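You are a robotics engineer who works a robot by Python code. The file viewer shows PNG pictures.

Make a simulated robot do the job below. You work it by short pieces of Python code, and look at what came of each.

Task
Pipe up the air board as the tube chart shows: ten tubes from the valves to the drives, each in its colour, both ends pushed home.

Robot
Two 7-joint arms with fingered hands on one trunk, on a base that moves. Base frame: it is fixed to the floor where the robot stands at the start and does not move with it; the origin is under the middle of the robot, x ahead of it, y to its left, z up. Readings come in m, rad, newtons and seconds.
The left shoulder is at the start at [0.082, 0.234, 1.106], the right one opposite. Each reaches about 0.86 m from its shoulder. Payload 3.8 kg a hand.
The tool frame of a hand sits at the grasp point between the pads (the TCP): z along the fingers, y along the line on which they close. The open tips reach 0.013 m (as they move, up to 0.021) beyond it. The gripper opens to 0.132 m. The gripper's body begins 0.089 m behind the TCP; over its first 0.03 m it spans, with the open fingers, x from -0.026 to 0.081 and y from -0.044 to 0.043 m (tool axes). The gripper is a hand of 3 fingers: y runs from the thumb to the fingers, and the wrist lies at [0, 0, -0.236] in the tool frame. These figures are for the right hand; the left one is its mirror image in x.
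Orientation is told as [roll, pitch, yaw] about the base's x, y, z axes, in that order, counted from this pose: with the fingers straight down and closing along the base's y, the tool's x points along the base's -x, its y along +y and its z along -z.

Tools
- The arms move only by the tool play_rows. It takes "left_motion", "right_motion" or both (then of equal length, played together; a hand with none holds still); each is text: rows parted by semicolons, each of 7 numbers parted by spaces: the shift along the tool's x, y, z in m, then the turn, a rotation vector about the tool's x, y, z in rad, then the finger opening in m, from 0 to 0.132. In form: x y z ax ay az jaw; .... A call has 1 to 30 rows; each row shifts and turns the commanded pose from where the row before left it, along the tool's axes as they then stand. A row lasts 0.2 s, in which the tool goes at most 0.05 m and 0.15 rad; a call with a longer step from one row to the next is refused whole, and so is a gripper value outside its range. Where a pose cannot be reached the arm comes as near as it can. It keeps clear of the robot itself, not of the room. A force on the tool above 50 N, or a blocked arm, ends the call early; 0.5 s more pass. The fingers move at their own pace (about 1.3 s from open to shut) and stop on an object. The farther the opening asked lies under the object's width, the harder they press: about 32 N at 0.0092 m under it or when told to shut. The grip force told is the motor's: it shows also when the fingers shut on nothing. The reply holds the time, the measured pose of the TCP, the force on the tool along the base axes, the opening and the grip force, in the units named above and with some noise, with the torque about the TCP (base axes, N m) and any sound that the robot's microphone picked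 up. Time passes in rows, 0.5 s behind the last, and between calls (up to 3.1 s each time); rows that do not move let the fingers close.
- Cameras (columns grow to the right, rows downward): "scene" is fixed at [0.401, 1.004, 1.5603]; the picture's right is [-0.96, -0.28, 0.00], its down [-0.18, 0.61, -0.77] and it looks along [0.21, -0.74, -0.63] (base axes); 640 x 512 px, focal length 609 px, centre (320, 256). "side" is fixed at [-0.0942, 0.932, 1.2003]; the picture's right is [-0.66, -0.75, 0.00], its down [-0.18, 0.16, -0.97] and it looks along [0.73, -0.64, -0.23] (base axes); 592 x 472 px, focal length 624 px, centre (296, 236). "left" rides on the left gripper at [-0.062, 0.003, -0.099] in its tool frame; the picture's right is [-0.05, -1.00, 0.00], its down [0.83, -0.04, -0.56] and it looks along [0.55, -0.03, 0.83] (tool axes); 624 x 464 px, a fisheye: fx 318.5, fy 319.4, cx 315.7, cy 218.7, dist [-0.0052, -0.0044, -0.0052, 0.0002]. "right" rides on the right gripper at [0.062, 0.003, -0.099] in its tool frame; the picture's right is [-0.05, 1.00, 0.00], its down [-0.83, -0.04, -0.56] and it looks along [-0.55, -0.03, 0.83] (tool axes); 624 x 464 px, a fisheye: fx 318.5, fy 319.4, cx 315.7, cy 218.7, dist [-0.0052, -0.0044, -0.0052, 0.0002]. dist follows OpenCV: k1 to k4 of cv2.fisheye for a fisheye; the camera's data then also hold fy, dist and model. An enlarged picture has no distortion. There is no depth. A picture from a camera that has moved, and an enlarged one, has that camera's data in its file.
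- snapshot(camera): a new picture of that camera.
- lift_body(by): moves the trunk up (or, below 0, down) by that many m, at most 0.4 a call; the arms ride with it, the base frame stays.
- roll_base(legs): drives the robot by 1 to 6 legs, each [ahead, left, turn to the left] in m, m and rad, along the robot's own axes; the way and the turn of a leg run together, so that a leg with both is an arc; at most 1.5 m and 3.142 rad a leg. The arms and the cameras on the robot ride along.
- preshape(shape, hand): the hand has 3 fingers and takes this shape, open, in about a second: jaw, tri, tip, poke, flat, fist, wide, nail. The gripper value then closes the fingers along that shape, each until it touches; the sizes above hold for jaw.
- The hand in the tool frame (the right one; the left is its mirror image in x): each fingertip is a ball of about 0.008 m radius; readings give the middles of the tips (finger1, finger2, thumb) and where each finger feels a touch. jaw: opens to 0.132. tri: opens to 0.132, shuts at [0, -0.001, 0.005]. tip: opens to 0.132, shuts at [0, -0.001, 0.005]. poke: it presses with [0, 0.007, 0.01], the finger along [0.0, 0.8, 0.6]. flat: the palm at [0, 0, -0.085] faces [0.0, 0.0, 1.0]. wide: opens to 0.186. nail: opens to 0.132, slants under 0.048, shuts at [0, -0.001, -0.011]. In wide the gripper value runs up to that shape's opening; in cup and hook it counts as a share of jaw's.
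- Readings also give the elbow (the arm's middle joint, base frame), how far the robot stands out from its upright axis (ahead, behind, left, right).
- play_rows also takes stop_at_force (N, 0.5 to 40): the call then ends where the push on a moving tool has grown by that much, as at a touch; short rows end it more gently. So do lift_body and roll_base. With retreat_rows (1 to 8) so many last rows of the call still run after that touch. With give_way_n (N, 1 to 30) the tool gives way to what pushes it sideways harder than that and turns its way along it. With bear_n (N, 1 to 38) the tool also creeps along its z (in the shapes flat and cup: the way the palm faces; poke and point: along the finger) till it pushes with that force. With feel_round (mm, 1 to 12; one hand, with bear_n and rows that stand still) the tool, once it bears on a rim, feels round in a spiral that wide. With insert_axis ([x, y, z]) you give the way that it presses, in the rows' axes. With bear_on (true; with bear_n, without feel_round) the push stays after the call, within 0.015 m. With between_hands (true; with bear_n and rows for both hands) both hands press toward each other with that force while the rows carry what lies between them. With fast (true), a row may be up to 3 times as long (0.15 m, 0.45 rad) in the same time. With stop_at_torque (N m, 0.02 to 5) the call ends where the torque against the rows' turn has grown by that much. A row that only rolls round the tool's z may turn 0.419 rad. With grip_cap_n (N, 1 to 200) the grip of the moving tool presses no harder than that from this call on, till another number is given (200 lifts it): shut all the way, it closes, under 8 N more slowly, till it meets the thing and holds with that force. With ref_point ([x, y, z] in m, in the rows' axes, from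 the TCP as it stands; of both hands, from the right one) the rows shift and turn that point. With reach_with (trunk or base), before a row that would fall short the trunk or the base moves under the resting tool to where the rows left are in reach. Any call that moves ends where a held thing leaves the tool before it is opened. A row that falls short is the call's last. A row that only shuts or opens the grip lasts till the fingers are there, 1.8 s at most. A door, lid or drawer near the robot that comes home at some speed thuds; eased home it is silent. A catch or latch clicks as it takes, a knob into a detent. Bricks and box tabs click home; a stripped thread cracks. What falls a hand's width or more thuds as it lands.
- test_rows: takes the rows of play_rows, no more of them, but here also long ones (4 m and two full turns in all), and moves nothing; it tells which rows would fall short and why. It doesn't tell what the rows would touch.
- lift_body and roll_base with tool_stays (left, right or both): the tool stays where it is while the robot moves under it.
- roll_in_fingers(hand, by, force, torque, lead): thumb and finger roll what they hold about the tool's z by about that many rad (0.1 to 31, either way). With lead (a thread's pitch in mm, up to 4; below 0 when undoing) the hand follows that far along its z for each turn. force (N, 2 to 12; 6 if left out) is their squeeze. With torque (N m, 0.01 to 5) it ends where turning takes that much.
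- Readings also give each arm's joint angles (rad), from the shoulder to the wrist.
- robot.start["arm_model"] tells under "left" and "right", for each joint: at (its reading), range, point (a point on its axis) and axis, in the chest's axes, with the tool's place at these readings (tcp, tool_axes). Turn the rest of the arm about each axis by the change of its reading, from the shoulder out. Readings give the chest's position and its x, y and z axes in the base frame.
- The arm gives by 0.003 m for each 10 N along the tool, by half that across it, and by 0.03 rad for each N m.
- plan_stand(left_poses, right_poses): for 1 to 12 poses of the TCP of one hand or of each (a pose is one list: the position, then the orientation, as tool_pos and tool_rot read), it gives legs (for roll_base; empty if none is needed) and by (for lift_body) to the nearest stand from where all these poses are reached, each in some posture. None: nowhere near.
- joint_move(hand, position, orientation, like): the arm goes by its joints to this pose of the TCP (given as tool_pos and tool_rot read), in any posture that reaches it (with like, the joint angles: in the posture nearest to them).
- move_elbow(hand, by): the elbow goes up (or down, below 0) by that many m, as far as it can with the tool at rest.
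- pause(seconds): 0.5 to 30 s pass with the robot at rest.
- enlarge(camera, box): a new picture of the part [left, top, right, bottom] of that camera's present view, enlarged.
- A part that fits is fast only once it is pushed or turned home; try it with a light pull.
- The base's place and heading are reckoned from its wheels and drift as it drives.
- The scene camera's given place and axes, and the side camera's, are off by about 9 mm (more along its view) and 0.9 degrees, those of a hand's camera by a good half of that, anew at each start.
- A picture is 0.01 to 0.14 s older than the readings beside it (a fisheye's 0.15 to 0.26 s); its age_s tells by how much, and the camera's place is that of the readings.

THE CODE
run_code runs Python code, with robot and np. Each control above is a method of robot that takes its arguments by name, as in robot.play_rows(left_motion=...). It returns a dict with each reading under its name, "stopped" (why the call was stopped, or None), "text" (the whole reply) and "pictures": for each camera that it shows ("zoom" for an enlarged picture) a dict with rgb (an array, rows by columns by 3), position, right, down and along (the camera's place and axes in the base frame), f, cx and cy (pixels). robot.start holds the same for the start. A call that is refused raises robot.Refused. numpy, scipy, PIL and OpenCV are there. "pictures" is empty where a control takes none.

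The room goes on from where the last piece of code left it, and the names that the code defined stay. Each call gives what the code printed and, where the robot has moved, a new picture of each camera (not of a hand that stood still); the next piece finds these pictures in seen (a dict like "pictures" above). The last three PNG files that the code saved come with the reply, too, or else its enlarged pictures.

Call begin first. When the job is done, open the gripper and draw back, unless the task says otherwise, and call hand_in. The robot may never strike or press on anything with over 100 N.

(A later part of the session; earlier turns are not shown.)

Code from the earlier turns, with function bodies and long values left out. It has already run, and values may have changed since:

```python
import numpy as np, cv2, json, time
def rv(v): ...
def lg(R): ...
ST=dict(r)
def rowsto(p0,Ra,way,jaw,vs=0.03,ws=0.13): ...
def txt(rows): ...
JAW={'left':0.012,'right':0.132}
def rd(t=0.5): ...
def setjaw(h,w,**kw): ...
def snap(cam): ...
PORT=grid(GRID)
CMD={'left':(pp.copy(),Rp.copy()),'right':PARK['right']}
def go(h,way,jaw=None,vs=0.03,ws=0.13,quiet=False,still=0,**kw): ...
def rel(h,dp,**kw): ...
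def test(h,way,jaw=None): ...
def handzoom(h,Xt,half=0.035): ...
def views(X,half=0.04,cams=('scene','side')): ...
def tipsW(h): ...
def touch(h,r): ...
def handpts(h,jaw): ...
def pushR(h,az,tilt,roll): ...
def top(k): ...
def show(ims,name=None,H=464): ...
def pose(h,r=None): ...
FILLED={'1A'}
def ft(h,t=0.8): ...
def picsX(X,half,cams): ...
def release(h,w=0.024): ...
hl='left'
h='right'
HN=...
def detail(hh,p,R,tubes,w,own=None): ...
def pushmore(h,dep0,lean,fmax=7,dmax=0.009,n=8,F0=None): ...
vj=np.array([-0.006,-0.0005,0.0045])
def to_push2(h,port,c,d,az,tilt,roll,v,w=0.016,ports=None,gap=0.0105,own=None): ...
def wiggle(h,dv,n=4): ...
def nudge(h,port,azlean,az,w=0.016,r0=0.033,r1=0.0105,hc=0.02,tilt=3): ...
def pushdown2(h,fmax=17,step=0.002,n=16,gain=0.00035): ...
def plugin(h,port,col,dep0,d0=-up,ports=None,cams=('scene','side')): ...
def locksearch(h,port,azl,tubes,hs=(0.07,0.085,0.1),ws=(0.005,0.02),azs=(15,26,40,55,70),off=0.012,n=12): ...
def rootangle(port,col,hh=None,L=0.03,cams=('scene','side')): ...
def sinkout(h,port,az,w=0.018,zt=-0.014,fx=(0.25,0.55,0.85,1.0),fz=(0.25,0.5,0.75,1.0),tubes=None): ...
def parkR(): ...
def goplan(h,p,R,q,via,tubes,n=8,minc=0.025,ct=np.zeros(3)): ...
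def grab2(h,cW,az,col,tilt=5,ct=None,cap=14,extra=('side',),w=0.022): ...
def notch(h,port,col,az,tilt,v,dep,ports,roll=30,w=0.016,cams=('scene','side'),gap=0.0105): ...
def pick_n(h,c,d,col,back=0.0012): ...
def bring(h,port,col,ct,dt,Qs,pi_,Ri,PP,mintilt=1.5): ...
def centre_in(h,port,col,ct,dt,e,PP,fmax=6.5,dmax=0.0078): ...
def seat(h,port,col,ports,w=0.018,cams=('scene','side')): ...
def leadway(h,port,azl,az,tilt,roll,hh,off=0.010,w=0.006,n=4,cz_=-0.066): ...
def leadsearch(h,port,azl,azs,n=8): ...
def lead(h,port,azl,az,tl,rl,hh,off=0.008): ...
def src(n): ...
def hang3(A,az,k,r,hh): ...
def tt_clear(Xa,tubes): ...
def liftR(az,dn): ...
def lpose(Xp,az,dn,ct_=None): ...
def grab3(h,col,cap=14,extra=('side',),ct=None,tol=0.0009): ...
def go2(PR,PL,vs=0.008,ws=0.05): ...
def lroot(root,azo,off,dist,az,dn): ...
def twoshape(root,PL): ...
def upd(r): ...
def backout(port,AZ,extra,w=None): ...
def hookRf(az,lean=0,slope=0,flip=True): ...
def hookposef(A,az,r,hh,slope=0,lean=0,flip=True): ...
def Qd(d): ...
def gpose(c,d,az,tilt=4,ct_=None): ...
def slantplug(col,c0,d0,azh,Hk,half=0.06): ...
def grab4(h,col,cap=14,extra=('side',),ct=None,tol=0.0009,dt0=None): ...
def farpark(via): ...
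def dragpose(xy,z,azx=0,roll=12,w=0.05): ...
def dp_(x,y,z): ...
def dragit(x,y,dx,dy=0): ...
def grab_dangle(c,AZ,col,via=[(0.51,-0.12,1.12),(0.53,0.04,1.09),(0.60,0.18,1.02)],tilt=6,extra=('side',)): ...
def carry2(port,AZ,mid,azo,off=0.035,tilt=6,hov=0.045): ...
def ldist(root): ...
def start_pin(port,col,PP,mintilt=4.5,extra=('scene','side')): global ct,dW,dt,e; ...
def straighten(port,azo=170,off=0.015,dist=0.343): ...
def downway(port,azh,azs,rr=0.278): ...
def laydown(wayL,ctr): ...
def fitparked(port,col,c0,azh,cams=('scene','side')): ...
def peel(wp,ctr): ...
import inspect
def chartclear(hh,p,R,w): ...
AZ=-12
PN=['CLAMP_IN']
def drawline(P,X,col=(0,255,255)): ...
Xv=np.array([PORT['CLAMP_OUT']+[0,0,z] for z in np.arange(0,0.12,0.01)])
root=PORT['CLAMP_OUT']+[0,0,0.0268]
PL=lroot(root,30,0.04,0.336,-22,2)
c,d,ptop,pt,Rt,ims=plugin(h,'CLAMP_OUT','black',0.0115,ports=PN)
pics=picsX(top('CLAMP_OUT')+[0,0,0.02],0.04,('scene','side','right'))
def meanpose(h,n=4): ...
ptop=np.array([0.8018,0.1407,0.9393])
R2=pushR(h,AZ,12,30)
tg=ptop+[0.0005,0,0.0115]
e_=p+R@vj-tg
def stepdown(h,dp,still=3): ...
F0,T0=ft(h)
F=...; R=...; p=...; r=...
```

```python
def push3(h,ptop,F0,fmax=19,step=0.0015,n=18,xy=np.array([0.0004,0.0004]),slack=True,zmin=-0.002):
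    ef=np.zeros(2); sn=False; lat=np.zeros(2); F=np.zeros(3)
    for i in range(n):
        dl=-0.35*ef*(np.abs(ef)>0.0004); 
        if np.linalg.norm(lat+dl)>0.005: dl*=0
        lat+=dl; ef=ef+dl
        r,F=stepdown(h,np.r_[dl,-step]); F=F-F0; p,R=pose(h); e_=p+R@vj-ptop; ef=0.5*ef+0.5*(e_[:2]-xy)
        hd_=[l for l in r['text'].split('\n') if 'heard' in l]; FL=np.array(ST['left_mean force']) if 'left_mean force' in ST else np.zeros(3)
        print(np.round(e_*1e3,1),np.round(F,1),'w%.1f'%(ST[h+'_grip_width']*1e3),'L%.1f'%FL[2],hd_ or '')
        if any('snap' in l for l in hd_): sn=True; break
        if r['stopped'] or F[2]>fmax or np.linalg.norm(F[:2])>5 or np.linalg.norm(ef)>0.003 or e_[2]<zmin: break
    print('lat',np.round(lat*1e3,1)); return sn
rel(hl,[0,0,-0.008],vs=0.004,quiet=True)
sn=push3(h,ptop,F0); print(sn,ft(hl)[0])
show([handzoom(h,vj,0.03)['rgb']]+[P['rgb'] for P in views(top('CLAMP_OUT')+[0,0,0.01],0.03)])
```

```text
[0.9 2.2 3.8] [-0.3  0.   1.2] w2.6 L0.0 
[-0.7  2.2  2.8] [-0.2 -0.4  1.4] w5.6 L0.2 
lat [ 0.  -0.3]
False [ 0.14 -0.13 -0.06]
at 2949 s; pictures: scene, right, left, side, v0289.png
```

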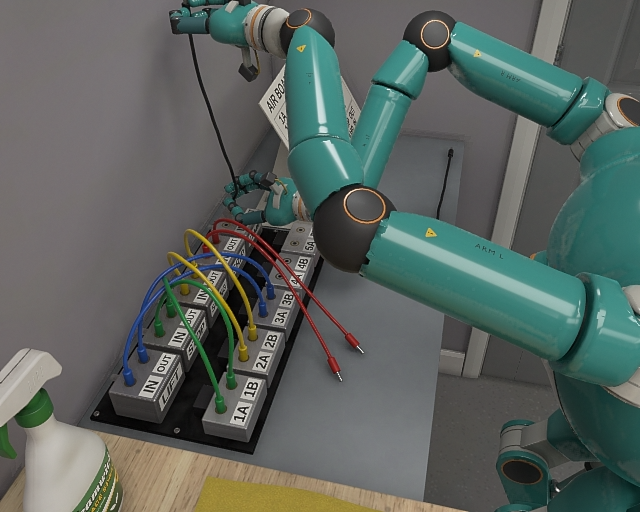

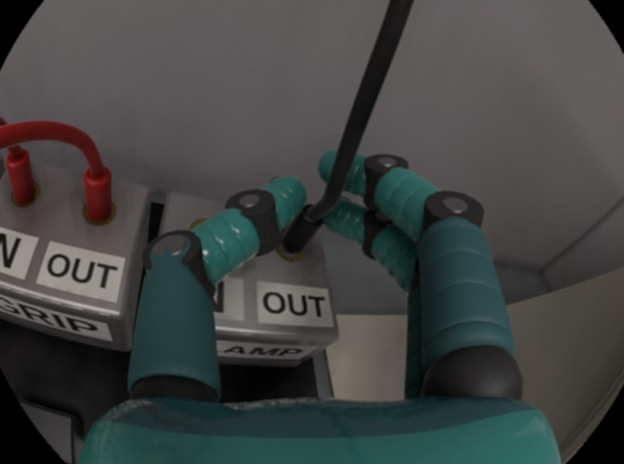

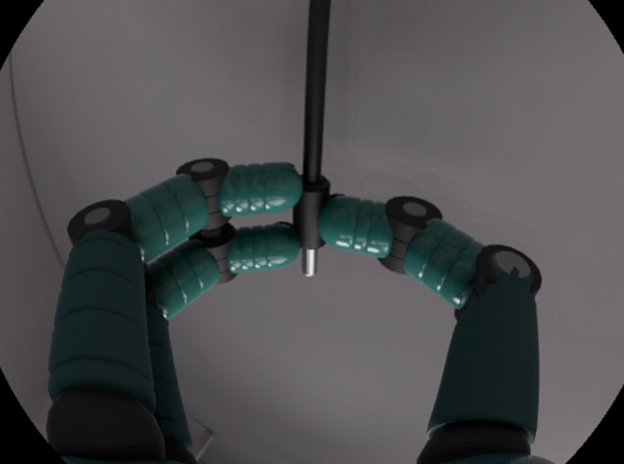

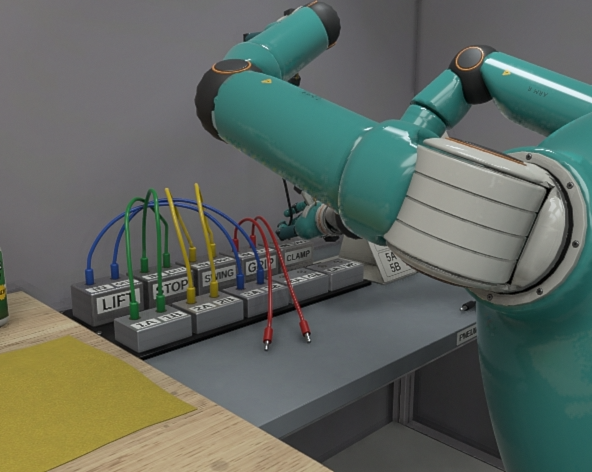

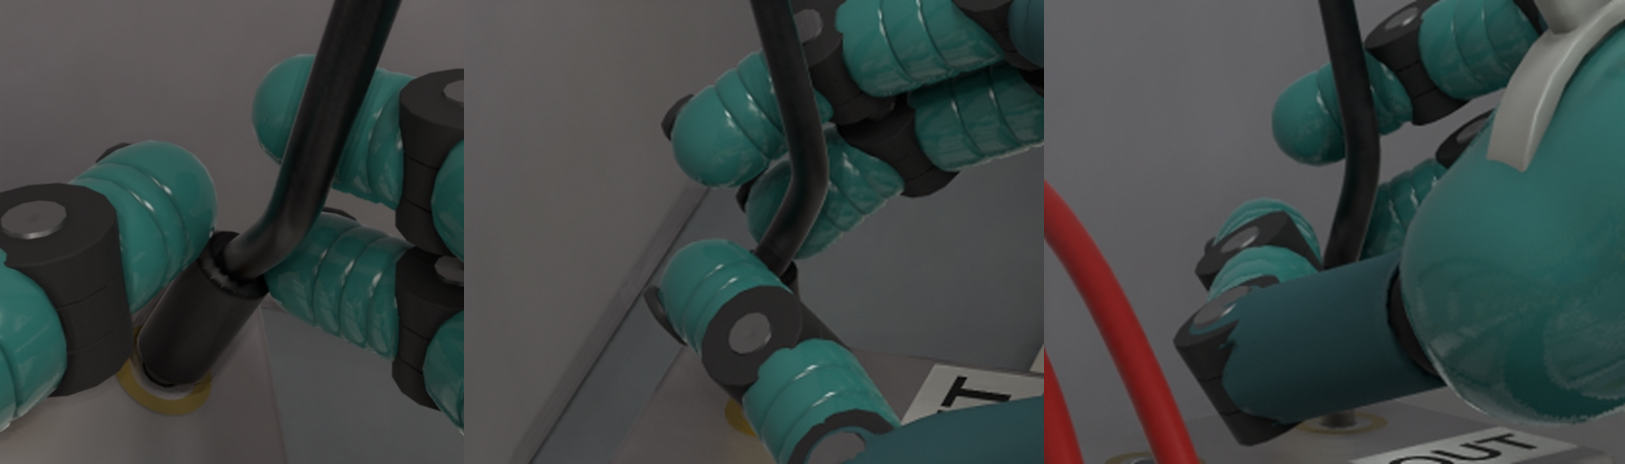

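```python
p,R=meanpose(h,3); print('notch-ptop',np.round((p+R@vj-ptop)*1e3,1),ST[h+'_grip_width'],ft(h)[0]); print(np.round(tipsW(h),4),touch(h,rd()))
H=handpts(h,0.008); 
for tl in (12,18,24,30):
    R2=pushR(h,AZ,tl,30); X=(ptop+[0,0,0.002]-R2@vj)+H[:,:3]@R2.T; D=X[:,2]-H[:,3]-0.912; m=X[:,0]>0.75
    print(tl,[(HN[i],round(D[i]*1e3,1)) for i in np.argsort(np.where(m,D,9))[:4]],chartclear(h,ptop+[0,0,0.002]-R2@vj,R2,0.008))
print(r['stopped'])
```

```text
notch-ptop [-0.7  1.9  3.3] 0.0056 [ 0.26 -0.44  0.48]
[[0.8061 0.1411 0.9627]
 [0.7996 0.1307 0.9422]
 [0.8028 0.1539 0.9427]] [None, [-0.0137, 0.0044, 0.0078], None]
12 [('Tkn', np.float64(12.0)), ('Tmid', np.float64(13.2)), ('Ttip', np.float64(20.4)), ('F2tip', np.float64(22.5))] chart F2base 24 chartleg F2kn 31 valves box 36
18 [('Tmid', np.float64(15.2)), ('Tkn', np.float64(17.2)), ('Ttip', np.float64(20.4)), ('F2tip', np.float64(22.4))] chart F2base 23 chartleg F2kn 30 valves box 50
24 [('Tmid', np.float64(17.2)), ('Ttip', np.float64(20.4)), ('F2tip', np.float64(22.3)), ('Tkn', np.float64(22.4))] chart F2base 23 chartleg F2kn 29 valves box 65
30 [('Tmid', np.float64(19.3)), ('Ttip', np.float64(20.4)), ('F2tip', np.float64(22.2)), ('Tkn', np.float64(27.5))] chart F2base 23 chartleg F2kn 28 valves Tbase 77
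None
at 2952 s; pictures: scene, side
```

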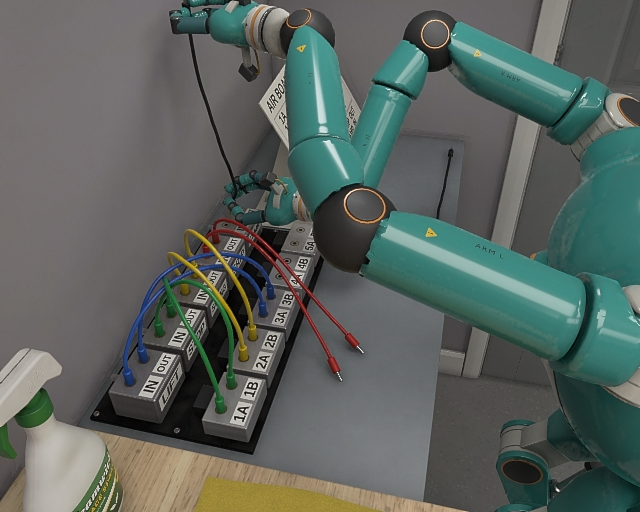

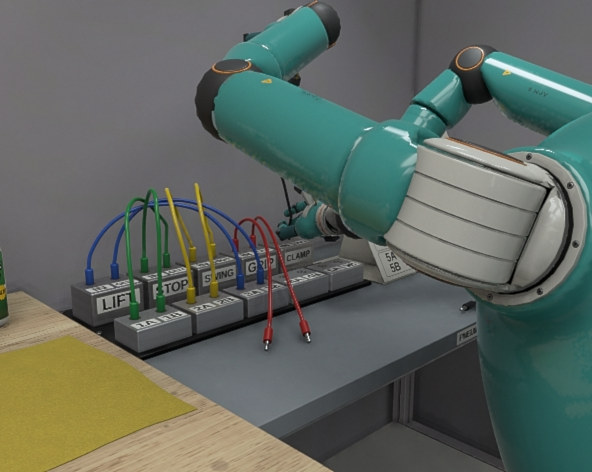

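```python
rel(hl,[0,0,0.0065],vs=0.003,quiet=True); rel(h,[0.0010,-0.0014,0.0005],quiet=True,vs=0.002); print(ft(hl)[0],ft(h)[0])
im0=handzoom(h,vj,0.03)['rgb']
setjaw(h,0.0,grip_cap_n=24); p,R=meanpose(h,3); print('notch-ptop',np.round((p+R@vj-ptop)*1e3,1),ST[h+'_grip_width'],ST[h+'_grasp_force'],ft(h)[0],ft(hl)[0]); print(np.round(tipsW(h),4),touch(h,rd()))
show([im0,handzoom(h,vj,0.03)['rgb']]+[P['rgb'] for P in views(top('CLAMP_OUT')+[0,0,0.01],0.03)])
```

```text
[-0.19 -0.15 -0.51] [0.19 0.05 0.14]
notch-ptop [ 2.9 -0.2  4.4] 0.0 17.0 [0.53 0.35 1.16] [ 0.15 -0.02 -2.23]
[[0.8085 0.1484 0.9596]
 [0.8027 0.1298 0.9431]
 [0.8061 0.1469 0.9465]] [None, [-0.0131, 0.0017, 0.0049], [-0.002, -0.0047, 0.0048]]
at 2960 s; pictures: scene, right, left, side, v0290.png
```

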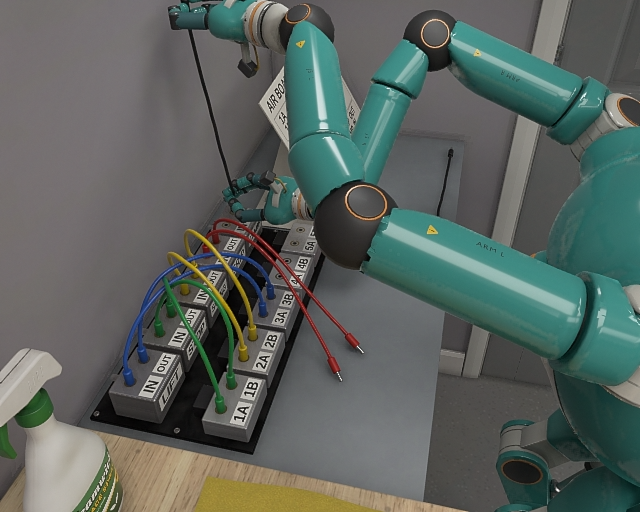

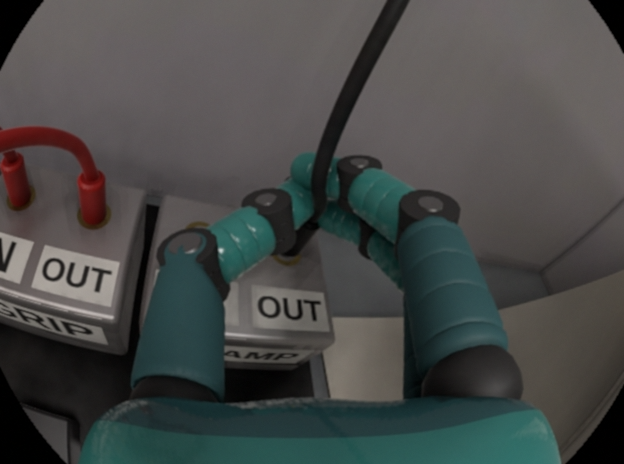

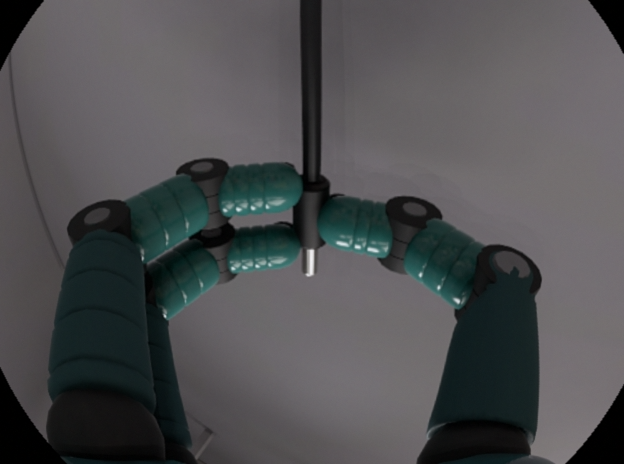

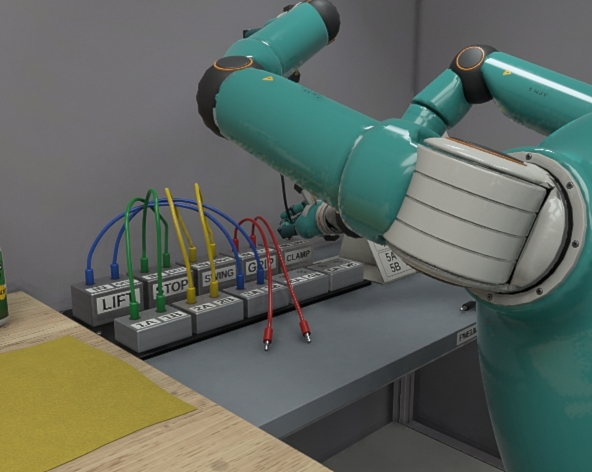

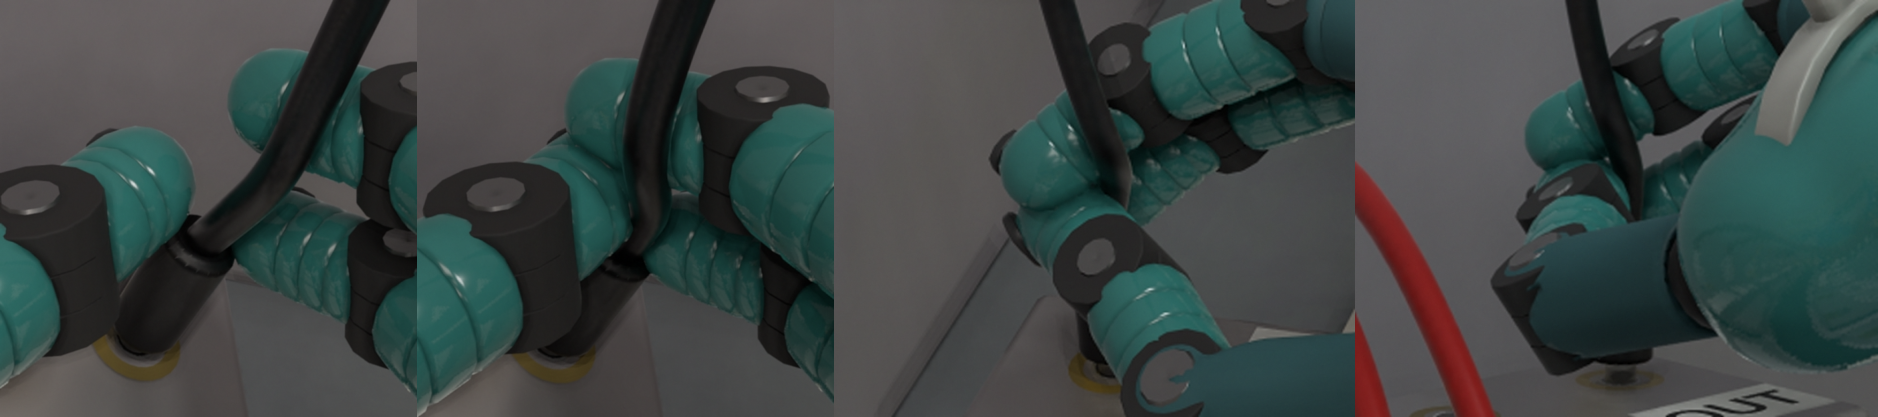

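```python
rel(hl,[0,0,-0.010],vs=0.004,quiet=True); rel(h,[-0.0008,0,0],quiet=True,vs=0.002)
s_=inspect.getsource(push3).replace("if r['stopped'] or F[2]>fmax","if r['stopped']: print(r['stopped'])\n        if r['stopped'] or F[2]>fmax"); exec(s_)
sn=push3(h,ptop,F0,xy=np.array([0.0015,0.0]),zmin=-0.004); print(sn,ft(hl)[0],ft(h)[0]); print(np.round(tipsW(h),4))
show([handzoom(h,vj,0.03)['rgb']]+[P['rgb'] for P in views(top('CLAMP_OUT')+[0,0,0.01],0.03)])
```

```text
left at [0.8389 0.1572 1.2807] cmd-meas [-1.1 -2.2 -2.2] 0.4deg F [0.3, -0.5, 0.5] w 0.0047 g 14.4 q [ 2.19  0.54 -1.04  1.21  0.46 -0.9  -0.49]
[ 2.3 -0.4  3.9] [0.4 0.  2. ] w0.0 L0.0 
[ 0.8 -0.2  3.1] [ 0.7 -0.1  4.8] w0.0 L-0.1 
[ 0.9 -0.3  3. ] [0.1 0.2 5.5] w0.0 L-0.4 
[ 0.4 -0.   2.7] [ 0.9 -0.8  6.6] w0.0 L-0.0 
[1.6 1.3 2.5] [ 0.4 -0.5  7.8] w0.0 L-0.2 
[1.6 1.4 2.2] [ 0.8 -0.5 10. ] w0.0 L-0.3 
[0.9 0.1 1.3] [ 0.3 -0.2 11.9] w0.0 L-0.6 
SOUND ['heard: snap']
[ 1.  -1.4 -2.1] [ 1.3  0.  10.6] w0.0 L-1.2 ['heard: snap']
lat [ 0.3 -0.5]
True [-0.06  0.33 -1.33] [ 1.11 -0.26  9.95]
[[0.8053 0.1502 0.9515]
 [0.8006 0.1269 0.9366]
 [0.8031 0.1447 0.9417]]
at 2970 s; pictures: scene, right, left, side, v0291.png
```

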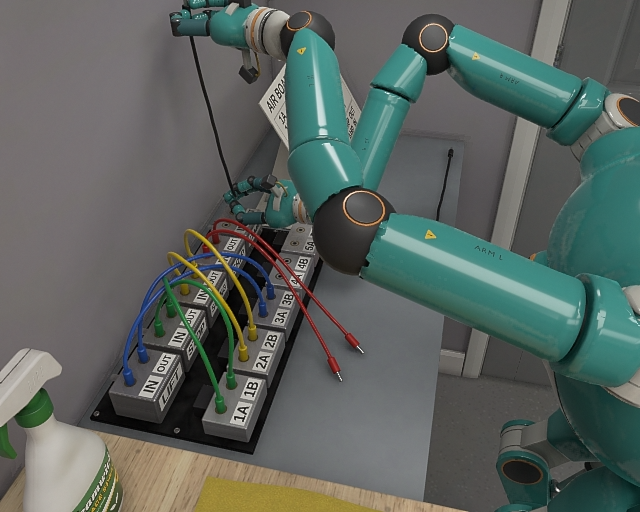

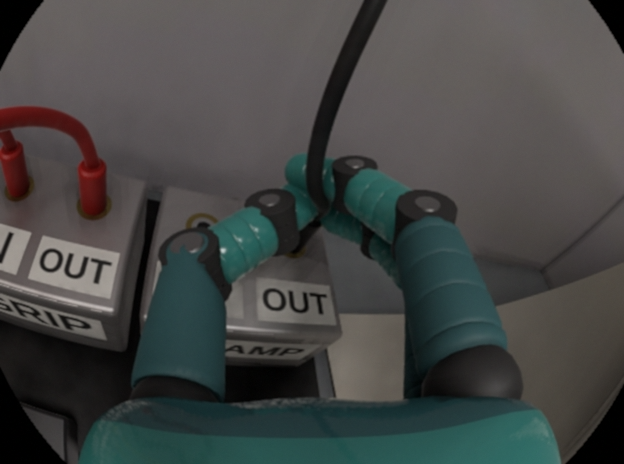

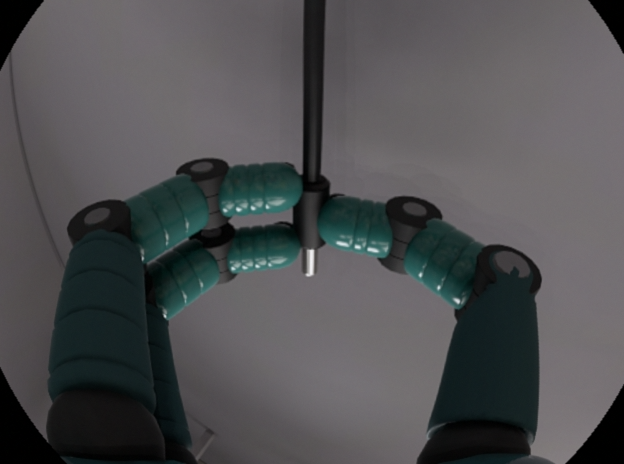

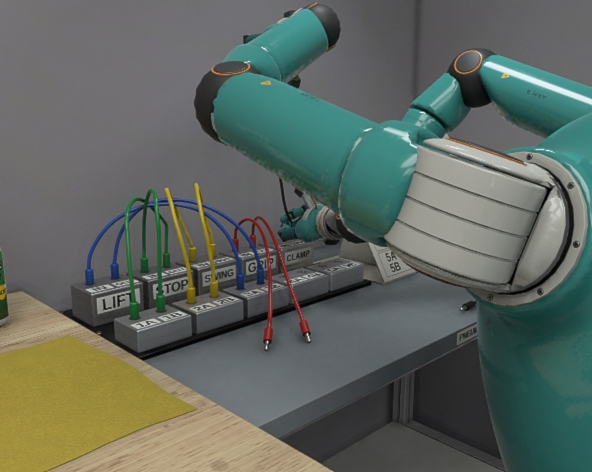

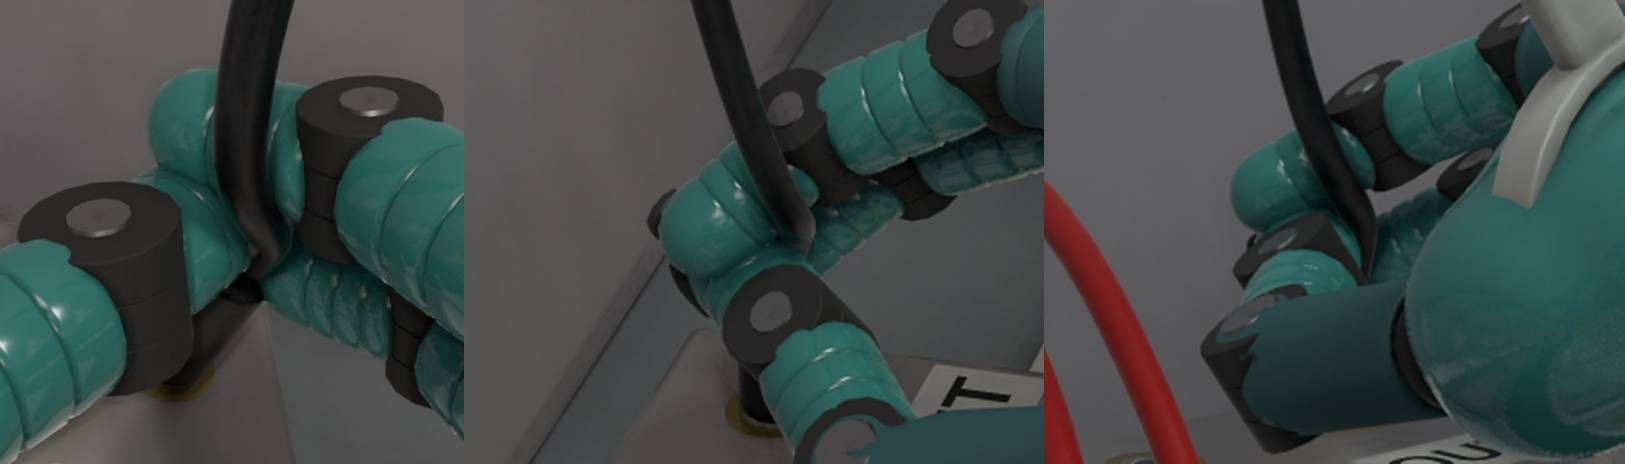

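```python
release(h,0.03); FILLED.add('CLAMP_OUT'); rel(h,[0,0,0.008],quiet=True); rel(hl,[0,0,0.003],vs=0.003,quiet=True); print(ft(h)[0],ft(hl)[0])
c,d,ptop,pt,Rt,ims=plugin(h,'CLAMP_OUT','black',0.0143,ports=PN); show(ims)
```

```text
right at [0.8012 0.1439 0.9432] cmd-meas [ -0.5  -0.8 -10.4] 0.9deg F [0.8, 0.7, 11.9] w 0.0 g 24.2 q [ 2.39  0.63 -2.33  1.76  0.45 -1.33 -2.77]
home push [ 1.4   0.03 12.05]
[0.06 0.08 0.3 ] [-0.16  0.23 -0.2 ]
no rings
CLAMP_OUT depth 16.5 lean [ 0.8 -4.3] inl 42
at 2981 s; pictures: scene, right, side, v0292.png
```

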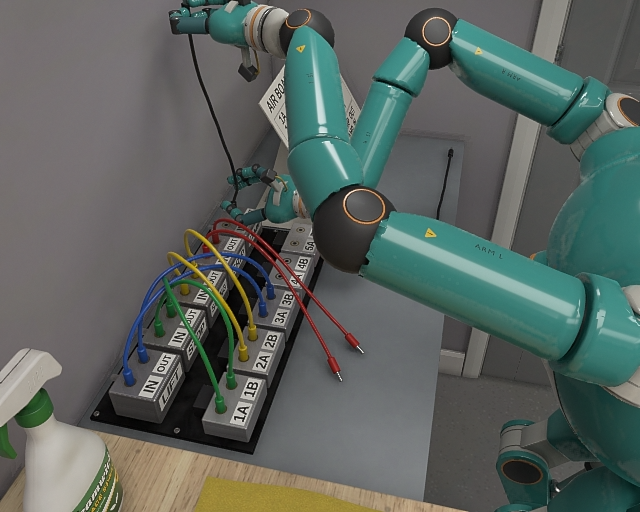

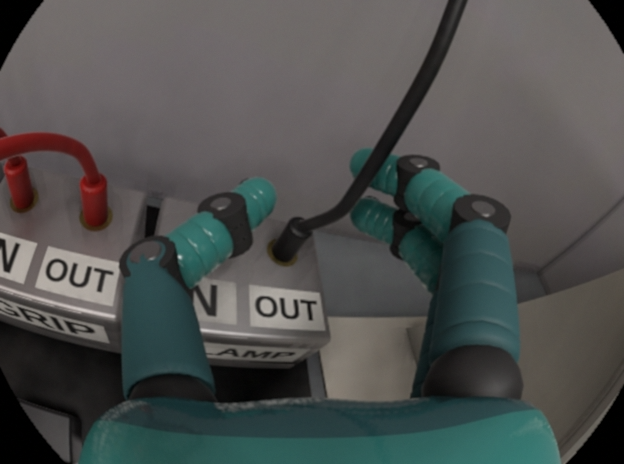

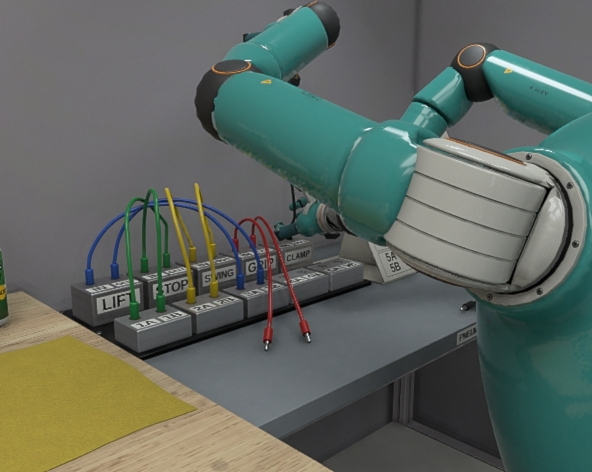

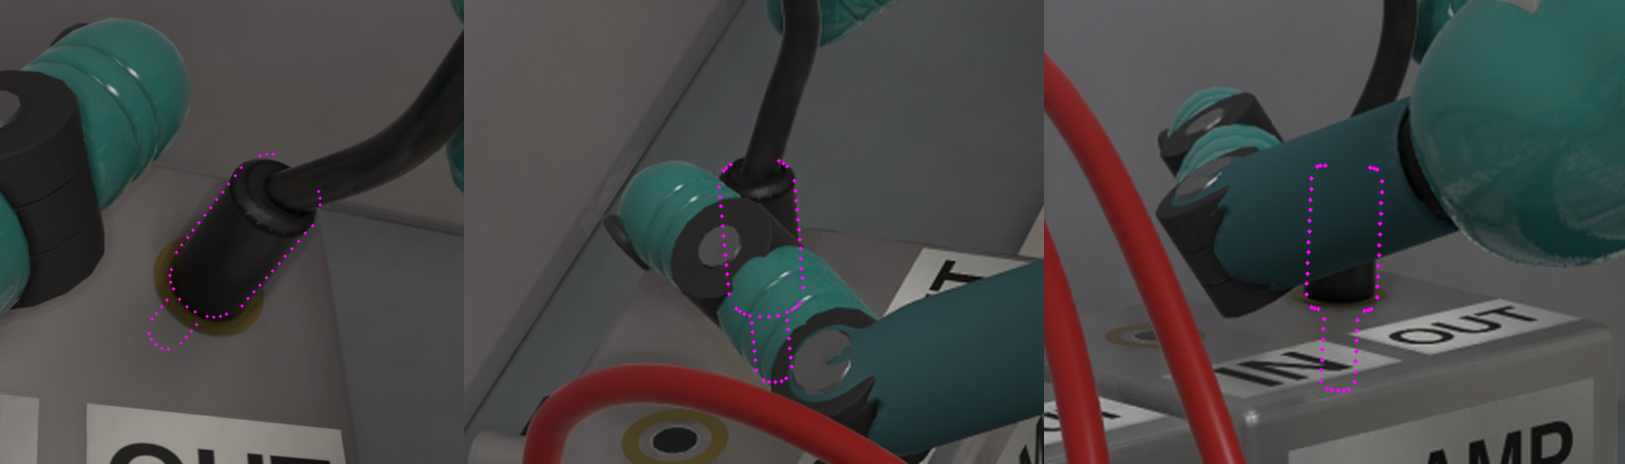

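```python
setjaw(h,0.036,grip_cap_n=200)
root=top('CLAMP_OUT'); PL=lroot(root,40,0.04,0.338,-22,2); go(hl,PL,vs=0.004,quiet=True)
for i in range(8):
    rel(hl,[0,0,0.0015],vs=0.002,quiet=True); F,T=ft(hl,0.6); print('%.4f'%ldist(root),F,ST['left_grip_width'])
    if F[2]<-1.2: break
ok=backout('CLAMP_OUT',AZ,[([0.72,0.175,0.985],-6,10),([0.63,0.19,1.03],12,20)]); print(ok)
show([P['rgb'] for P in views(root+[0,0,0.025],0.05)]+[snap(h)['rgb']])
```

```text
0.3395 [ 0.12 -0.34  0.1 ] 0.0046
0.3410 [ 0.22  0.04 -0.49] 0.0046
0.3425 [ 0.03 -0.03 -1.16] 0.0046
0.3440 [-0.15 -0.11 -1.85] 0.0046
room 0.010 tubes [0.212 0.152 0.114 0.252 0.16  0.119 0.069 0.037]
room 0.014 tubes [0.212 0.151 0.113 0.251 0.16  0.119 0.068 0.037]
room 0.007 tubes [0.211 0.15  0.112 0.251 0.161 0.121 0.068 0.038]
room 0.006 tubes [0.207 0.132 0.096 0.244 0.163 0.125 0.06  0.039]
room 0.026 tubes [0.207 0.132 0.096 0.244 0.169 0.135 0.06  0.04 ]
right at [0.7912 0.1427 0.9529] cmd-meas [ 0.6  0.6 -3.2] 0.4deg F [-0.1, -0.1, 0.3] w 0.0364 g 0.1 q [ 2.36  0.68 -2.26  1.81  0.4  -1.4  -2.56]
[-0.06  0.21  0.27] [-0.05  0.21 -0.27] [ 0.11 -0.09  0.04] [-0.33  0.44 -0.09] [ 0.02 -0.19 -0.17] True
at 2998 s; pictures: scene, right, left, side, v0293.png
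```

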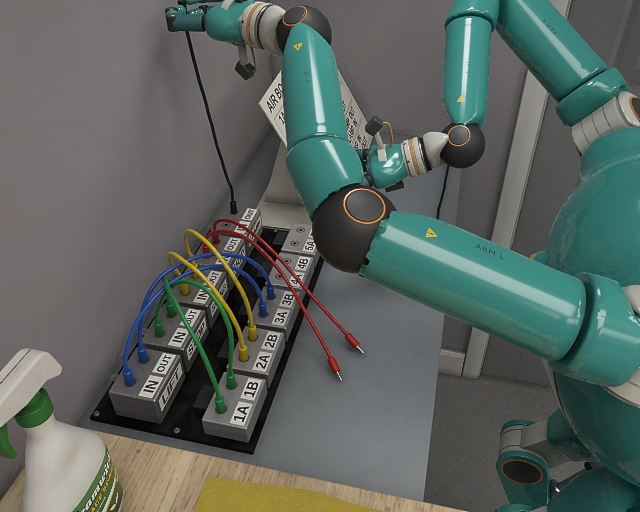

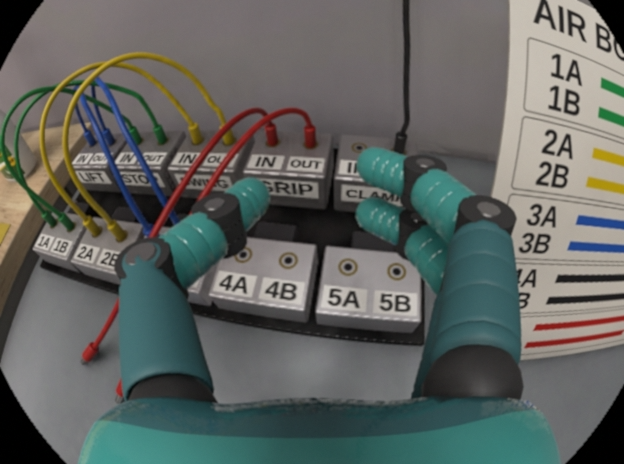

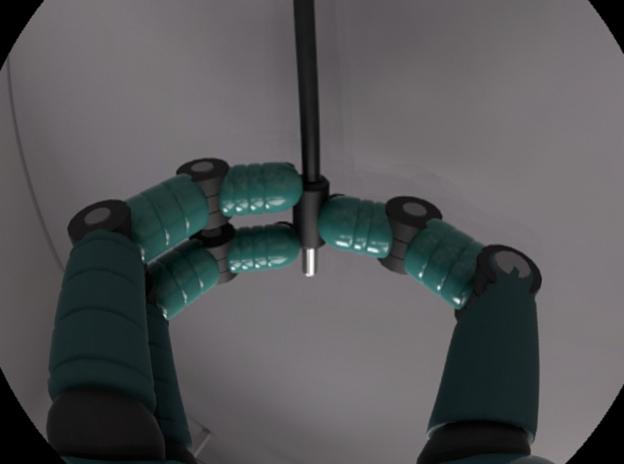

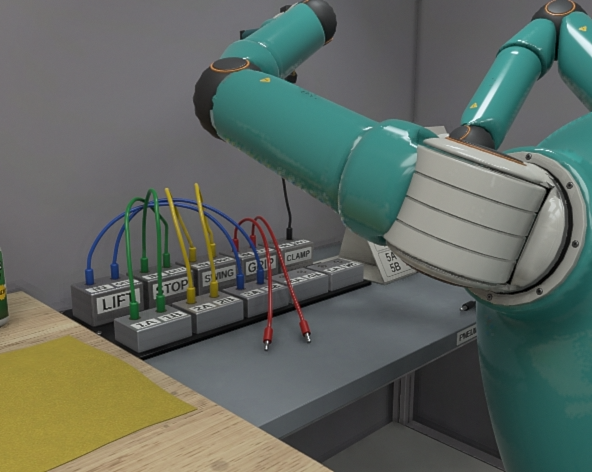

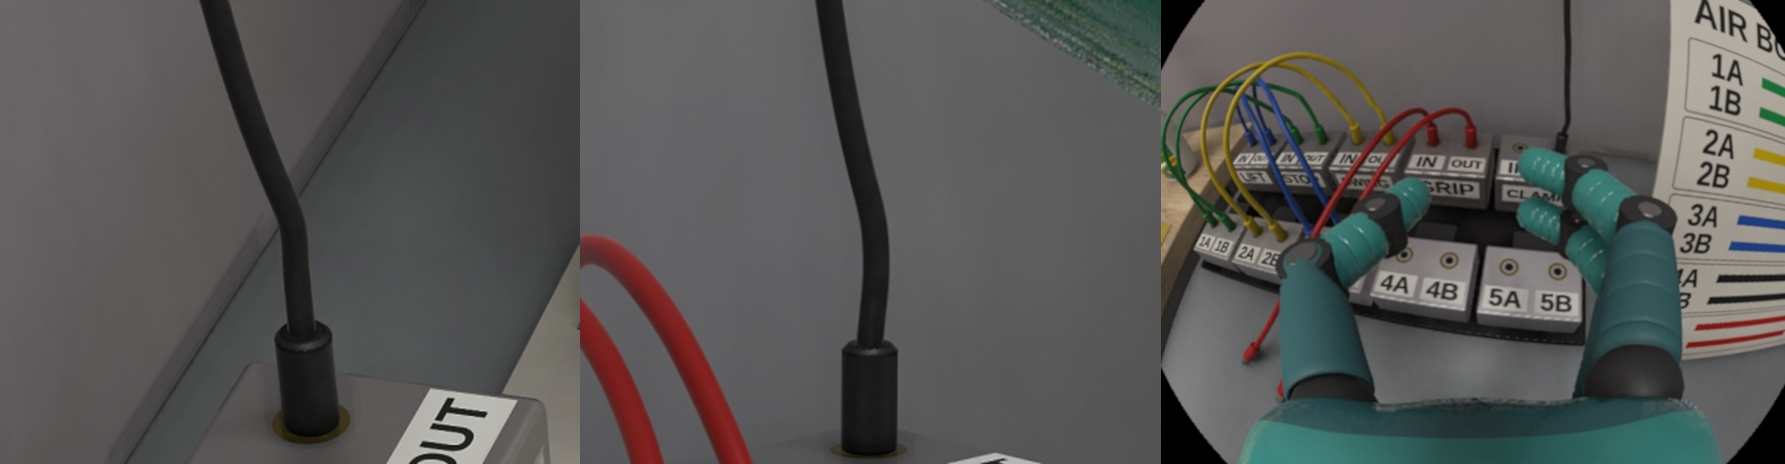

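```python
rel(hl,[0,0,-0.007],vs=0.003,quiet=True)
tot=0
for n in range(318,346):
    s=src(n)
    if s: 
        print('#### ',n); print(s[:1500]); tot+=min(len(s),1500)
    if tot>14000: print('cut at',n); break
```

```text
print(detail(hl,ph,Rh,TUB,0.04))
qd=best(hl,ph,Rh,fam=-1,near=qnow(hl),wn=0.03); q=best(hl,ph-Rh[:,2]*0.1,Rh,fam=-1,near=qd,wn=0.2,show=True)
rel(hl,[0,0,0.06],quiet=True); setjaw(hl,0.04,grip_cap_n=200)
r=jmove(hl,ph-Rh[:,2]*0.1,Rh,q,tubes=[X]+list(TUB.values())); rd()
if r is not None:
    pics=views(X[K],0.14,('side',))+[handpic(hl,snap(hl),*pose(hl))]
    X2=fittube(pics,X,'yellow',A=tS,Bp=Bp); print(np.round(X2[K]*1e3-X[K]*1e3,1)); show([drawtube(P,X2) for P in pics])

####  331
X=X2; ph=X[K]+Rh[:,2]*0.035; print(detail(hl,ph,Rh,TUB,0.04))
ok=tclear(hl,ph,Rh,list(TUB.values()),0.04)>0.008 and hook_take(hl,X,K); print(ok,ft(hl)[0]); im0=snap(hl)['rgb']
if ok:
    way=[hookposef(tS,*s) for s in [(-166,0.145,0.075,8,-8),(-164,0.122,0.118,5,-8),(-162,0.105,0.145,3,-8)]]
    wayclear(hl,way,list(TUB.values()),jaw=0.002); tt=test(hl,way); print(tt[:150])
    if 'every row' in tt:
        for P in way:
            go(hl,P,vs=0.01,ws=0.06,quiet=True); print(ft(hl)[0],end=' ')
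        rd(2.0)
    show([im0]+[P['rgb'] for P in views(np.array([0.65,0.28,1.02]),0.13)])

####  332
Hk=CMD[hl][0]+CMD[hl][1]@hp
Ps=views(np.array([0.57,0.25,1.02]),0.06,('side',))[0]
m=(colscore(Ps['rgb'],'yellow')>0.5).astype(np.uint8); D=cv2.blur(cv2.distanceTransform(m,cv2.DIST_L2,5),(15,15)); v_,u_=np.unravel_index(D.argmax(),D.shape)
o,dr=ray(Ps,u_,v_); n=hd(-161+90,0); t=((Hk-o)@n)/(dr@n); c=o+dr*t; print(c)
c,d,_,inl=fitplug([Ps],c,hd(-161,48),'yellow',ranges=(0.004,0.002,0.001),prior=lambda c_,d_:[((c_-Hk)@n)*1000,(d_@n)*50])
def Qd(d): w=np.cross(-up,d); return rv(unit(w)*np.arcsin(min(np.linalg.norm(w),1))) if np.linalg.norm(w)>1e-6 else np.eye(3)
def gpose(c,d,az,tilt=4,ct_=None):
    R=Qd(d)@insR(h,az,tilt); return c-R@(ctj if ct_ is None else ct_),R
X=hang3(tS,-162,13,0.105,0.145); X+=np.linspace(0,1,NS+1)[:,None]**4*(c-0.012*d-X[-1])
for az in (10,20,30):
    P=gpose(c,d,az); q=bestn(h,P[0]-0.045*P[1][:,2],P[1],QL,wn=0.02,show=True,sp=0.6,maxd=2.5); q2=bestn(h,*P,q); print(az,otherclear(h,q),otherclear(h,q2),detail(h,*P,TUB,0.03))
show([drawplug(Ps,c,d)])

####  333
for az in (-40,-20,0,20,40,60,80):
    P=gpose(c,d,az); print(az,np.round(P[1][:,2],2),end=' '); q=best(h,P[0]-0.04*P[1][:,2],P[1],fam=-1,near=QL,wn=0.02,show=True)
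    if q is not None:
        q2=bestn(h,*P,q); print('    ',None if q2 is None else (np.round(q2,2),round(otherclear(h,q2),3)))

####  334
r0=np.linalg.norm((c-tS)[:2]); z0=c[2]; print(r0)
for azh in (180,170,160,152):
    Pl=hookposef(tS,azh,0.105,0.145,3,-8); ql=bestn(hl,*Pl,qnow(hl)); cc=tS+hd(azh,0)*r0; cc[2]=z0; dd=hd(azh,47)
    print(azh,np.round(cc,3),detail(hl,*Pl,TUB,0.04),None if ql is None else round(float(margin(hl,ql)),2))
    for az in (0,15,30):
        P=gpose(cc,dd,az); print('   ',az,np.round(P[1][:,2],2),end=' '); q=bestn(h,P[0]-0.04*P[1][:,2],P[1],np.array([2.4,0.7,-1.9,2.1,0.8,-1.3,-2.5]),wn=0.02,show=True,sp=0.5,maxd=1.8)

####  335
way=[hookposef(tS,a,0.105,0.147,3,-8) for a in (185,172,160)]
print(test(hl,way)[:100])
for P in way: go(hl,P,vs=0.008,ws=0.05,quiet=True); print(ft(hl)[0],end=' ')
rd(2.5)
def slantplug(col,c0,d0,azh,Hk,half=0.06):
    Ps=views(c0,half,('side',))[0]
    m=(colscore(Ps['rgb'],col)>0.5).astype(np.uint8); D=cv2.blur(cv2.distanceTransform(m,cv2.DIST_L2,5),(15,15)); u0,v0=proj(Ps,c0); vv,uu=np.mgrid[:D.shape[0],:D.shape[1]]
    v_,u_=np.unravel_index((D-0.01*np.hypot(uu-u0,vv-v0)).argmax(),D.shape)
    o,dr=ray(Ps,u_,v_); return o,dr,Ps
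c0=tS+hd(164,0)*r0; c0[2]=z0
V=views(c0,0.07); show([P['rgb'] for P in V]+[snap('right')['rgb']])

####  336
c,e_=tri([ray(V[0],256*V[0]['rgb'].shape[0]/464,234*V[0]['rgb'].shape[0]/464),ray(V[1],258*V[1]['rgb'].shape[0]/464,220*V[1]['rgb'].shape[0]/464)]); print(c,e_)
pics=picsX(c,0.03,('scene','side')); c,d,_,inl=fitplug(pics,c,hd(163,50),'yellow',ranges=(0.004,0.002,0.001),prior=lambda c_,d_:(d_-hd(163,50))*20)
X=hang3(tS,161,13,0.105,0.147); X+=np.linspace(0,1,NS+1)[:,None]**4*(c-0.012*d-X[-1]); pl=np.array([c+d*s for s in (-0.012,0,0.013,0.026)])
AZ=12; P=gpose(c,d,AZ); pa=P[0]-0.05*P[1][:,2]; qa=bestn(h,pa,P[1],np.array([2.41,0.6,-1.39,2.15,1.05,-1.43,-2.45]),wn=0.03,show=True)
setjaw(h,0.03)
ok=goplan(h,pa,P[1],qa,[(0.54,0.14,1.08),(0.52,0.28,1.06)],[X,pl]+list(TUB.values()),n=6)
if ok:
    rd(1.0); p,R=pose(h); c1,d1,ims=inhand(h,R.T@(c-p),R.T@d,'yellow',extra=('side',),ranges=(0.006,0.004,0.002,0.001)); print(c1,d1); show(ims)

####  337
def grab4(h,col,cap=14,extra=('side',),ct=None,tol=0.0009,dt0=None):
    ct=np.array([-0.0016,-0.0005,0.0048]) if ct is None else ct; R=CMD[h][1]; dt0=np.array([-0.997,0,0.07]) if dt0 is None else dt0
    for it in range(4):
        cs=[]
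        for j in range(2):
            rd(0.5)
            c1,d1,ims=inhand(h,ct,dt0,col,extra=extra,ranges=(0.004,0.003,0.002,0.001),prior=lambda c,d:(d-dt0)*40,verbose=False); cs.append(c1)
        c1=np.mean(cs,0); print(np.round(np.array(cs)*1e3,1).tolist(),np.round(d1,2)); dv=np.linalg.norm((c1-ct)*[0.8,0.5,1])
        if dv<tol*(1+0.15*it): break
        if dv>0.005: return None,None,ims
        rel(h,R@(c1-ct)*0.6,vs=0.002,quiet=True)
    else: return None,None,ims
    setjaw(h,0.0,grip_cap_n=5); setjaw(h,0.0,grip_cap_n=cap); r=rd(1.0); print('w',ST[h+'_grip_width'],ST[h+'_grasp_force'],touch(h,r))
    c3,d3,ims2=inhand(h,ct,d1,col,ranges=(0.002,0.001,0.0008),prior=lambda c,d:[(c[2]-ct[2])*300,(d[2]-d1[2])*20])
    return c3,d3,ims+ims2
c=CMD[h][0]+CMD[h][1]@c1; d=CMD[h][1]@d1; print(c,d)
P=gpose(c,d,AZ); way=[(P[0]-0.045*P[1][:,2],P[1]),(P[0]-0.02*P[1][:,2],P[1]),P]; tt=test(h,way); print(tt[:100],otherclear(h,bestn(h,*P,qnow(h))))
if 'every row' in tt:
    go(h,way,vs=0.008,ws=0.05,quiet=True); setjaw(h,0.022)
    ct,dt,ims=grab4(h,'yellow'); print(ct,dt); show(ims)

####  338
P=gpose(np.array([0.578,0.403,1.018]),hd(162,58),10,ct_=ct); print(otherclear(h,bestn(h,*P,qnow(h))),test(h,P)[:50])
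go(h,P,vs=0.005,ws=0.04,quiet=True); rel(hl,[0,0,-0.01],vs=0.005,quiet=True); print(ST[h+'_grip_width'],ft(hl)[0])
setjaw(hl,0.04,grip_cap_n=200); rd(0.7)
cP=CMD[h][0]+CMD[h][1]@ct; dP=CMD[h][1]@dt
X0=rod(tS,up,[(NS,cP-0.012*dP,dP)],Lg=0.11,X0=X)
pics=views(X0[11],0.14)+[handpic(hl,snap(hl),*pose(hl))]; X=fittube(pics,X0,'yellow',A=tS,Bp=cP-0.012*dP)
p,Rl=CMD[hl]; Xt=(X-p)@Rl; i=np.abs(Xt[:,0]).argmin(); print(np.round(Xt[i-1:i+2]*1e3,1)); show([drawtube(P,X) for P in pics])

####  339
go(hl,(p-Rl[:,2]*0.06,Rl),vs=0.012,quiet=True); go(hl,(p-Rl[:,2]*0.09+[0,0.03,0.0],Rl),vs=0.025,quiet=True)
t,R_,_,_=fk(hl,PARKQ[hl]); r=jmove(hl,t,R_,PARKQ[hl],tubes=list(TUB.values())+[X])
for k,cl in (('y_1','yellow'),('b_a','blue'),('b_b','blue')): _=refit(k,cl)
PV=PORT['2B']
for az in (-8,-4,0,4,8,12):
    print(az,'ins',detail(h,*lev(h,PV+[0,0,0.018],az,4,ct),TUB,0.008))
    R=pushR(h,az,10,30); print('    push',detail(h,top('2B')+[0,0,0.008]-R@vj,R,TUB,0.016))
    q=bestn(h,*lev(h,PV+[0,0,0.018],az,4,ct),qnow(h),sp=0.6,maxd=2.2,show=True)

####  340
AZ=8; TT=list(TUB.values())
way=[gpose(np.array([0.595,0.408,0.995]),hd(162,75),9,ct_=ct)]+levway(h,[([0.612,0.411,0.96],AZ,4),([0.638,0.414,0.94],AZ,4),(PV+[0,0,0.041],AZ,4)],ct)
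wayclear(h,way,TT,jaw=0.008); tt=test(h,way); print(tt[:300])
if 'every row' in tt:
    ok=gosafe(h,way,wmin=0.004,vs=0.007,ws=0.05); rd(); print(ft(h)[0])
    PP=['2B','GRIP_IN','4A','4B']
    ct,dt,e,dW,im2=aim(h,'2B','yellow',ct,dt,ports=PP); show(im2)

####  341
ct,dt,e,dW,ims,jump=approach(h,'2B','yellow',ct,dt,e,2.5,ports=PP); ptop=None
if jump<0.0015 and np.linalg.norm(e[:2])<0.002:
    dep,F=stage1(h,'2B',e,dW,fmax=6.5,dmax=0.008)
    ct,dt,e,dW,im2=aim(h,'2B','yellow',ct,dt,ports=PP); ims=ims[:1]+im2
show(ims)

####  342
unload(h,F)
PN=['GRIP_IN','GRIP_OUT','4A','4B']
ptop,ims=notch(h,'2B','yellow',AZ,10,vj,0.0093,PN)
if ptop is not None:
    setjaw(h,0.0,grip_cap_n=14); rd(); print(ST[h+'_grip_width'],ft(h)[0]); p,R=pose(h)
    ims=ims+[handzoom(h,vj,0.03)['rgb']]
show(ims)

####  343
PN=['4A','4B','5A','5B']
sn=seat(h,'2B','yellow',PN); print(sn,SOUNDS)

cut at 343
at 2999 s; pictures: scene, left, side
```

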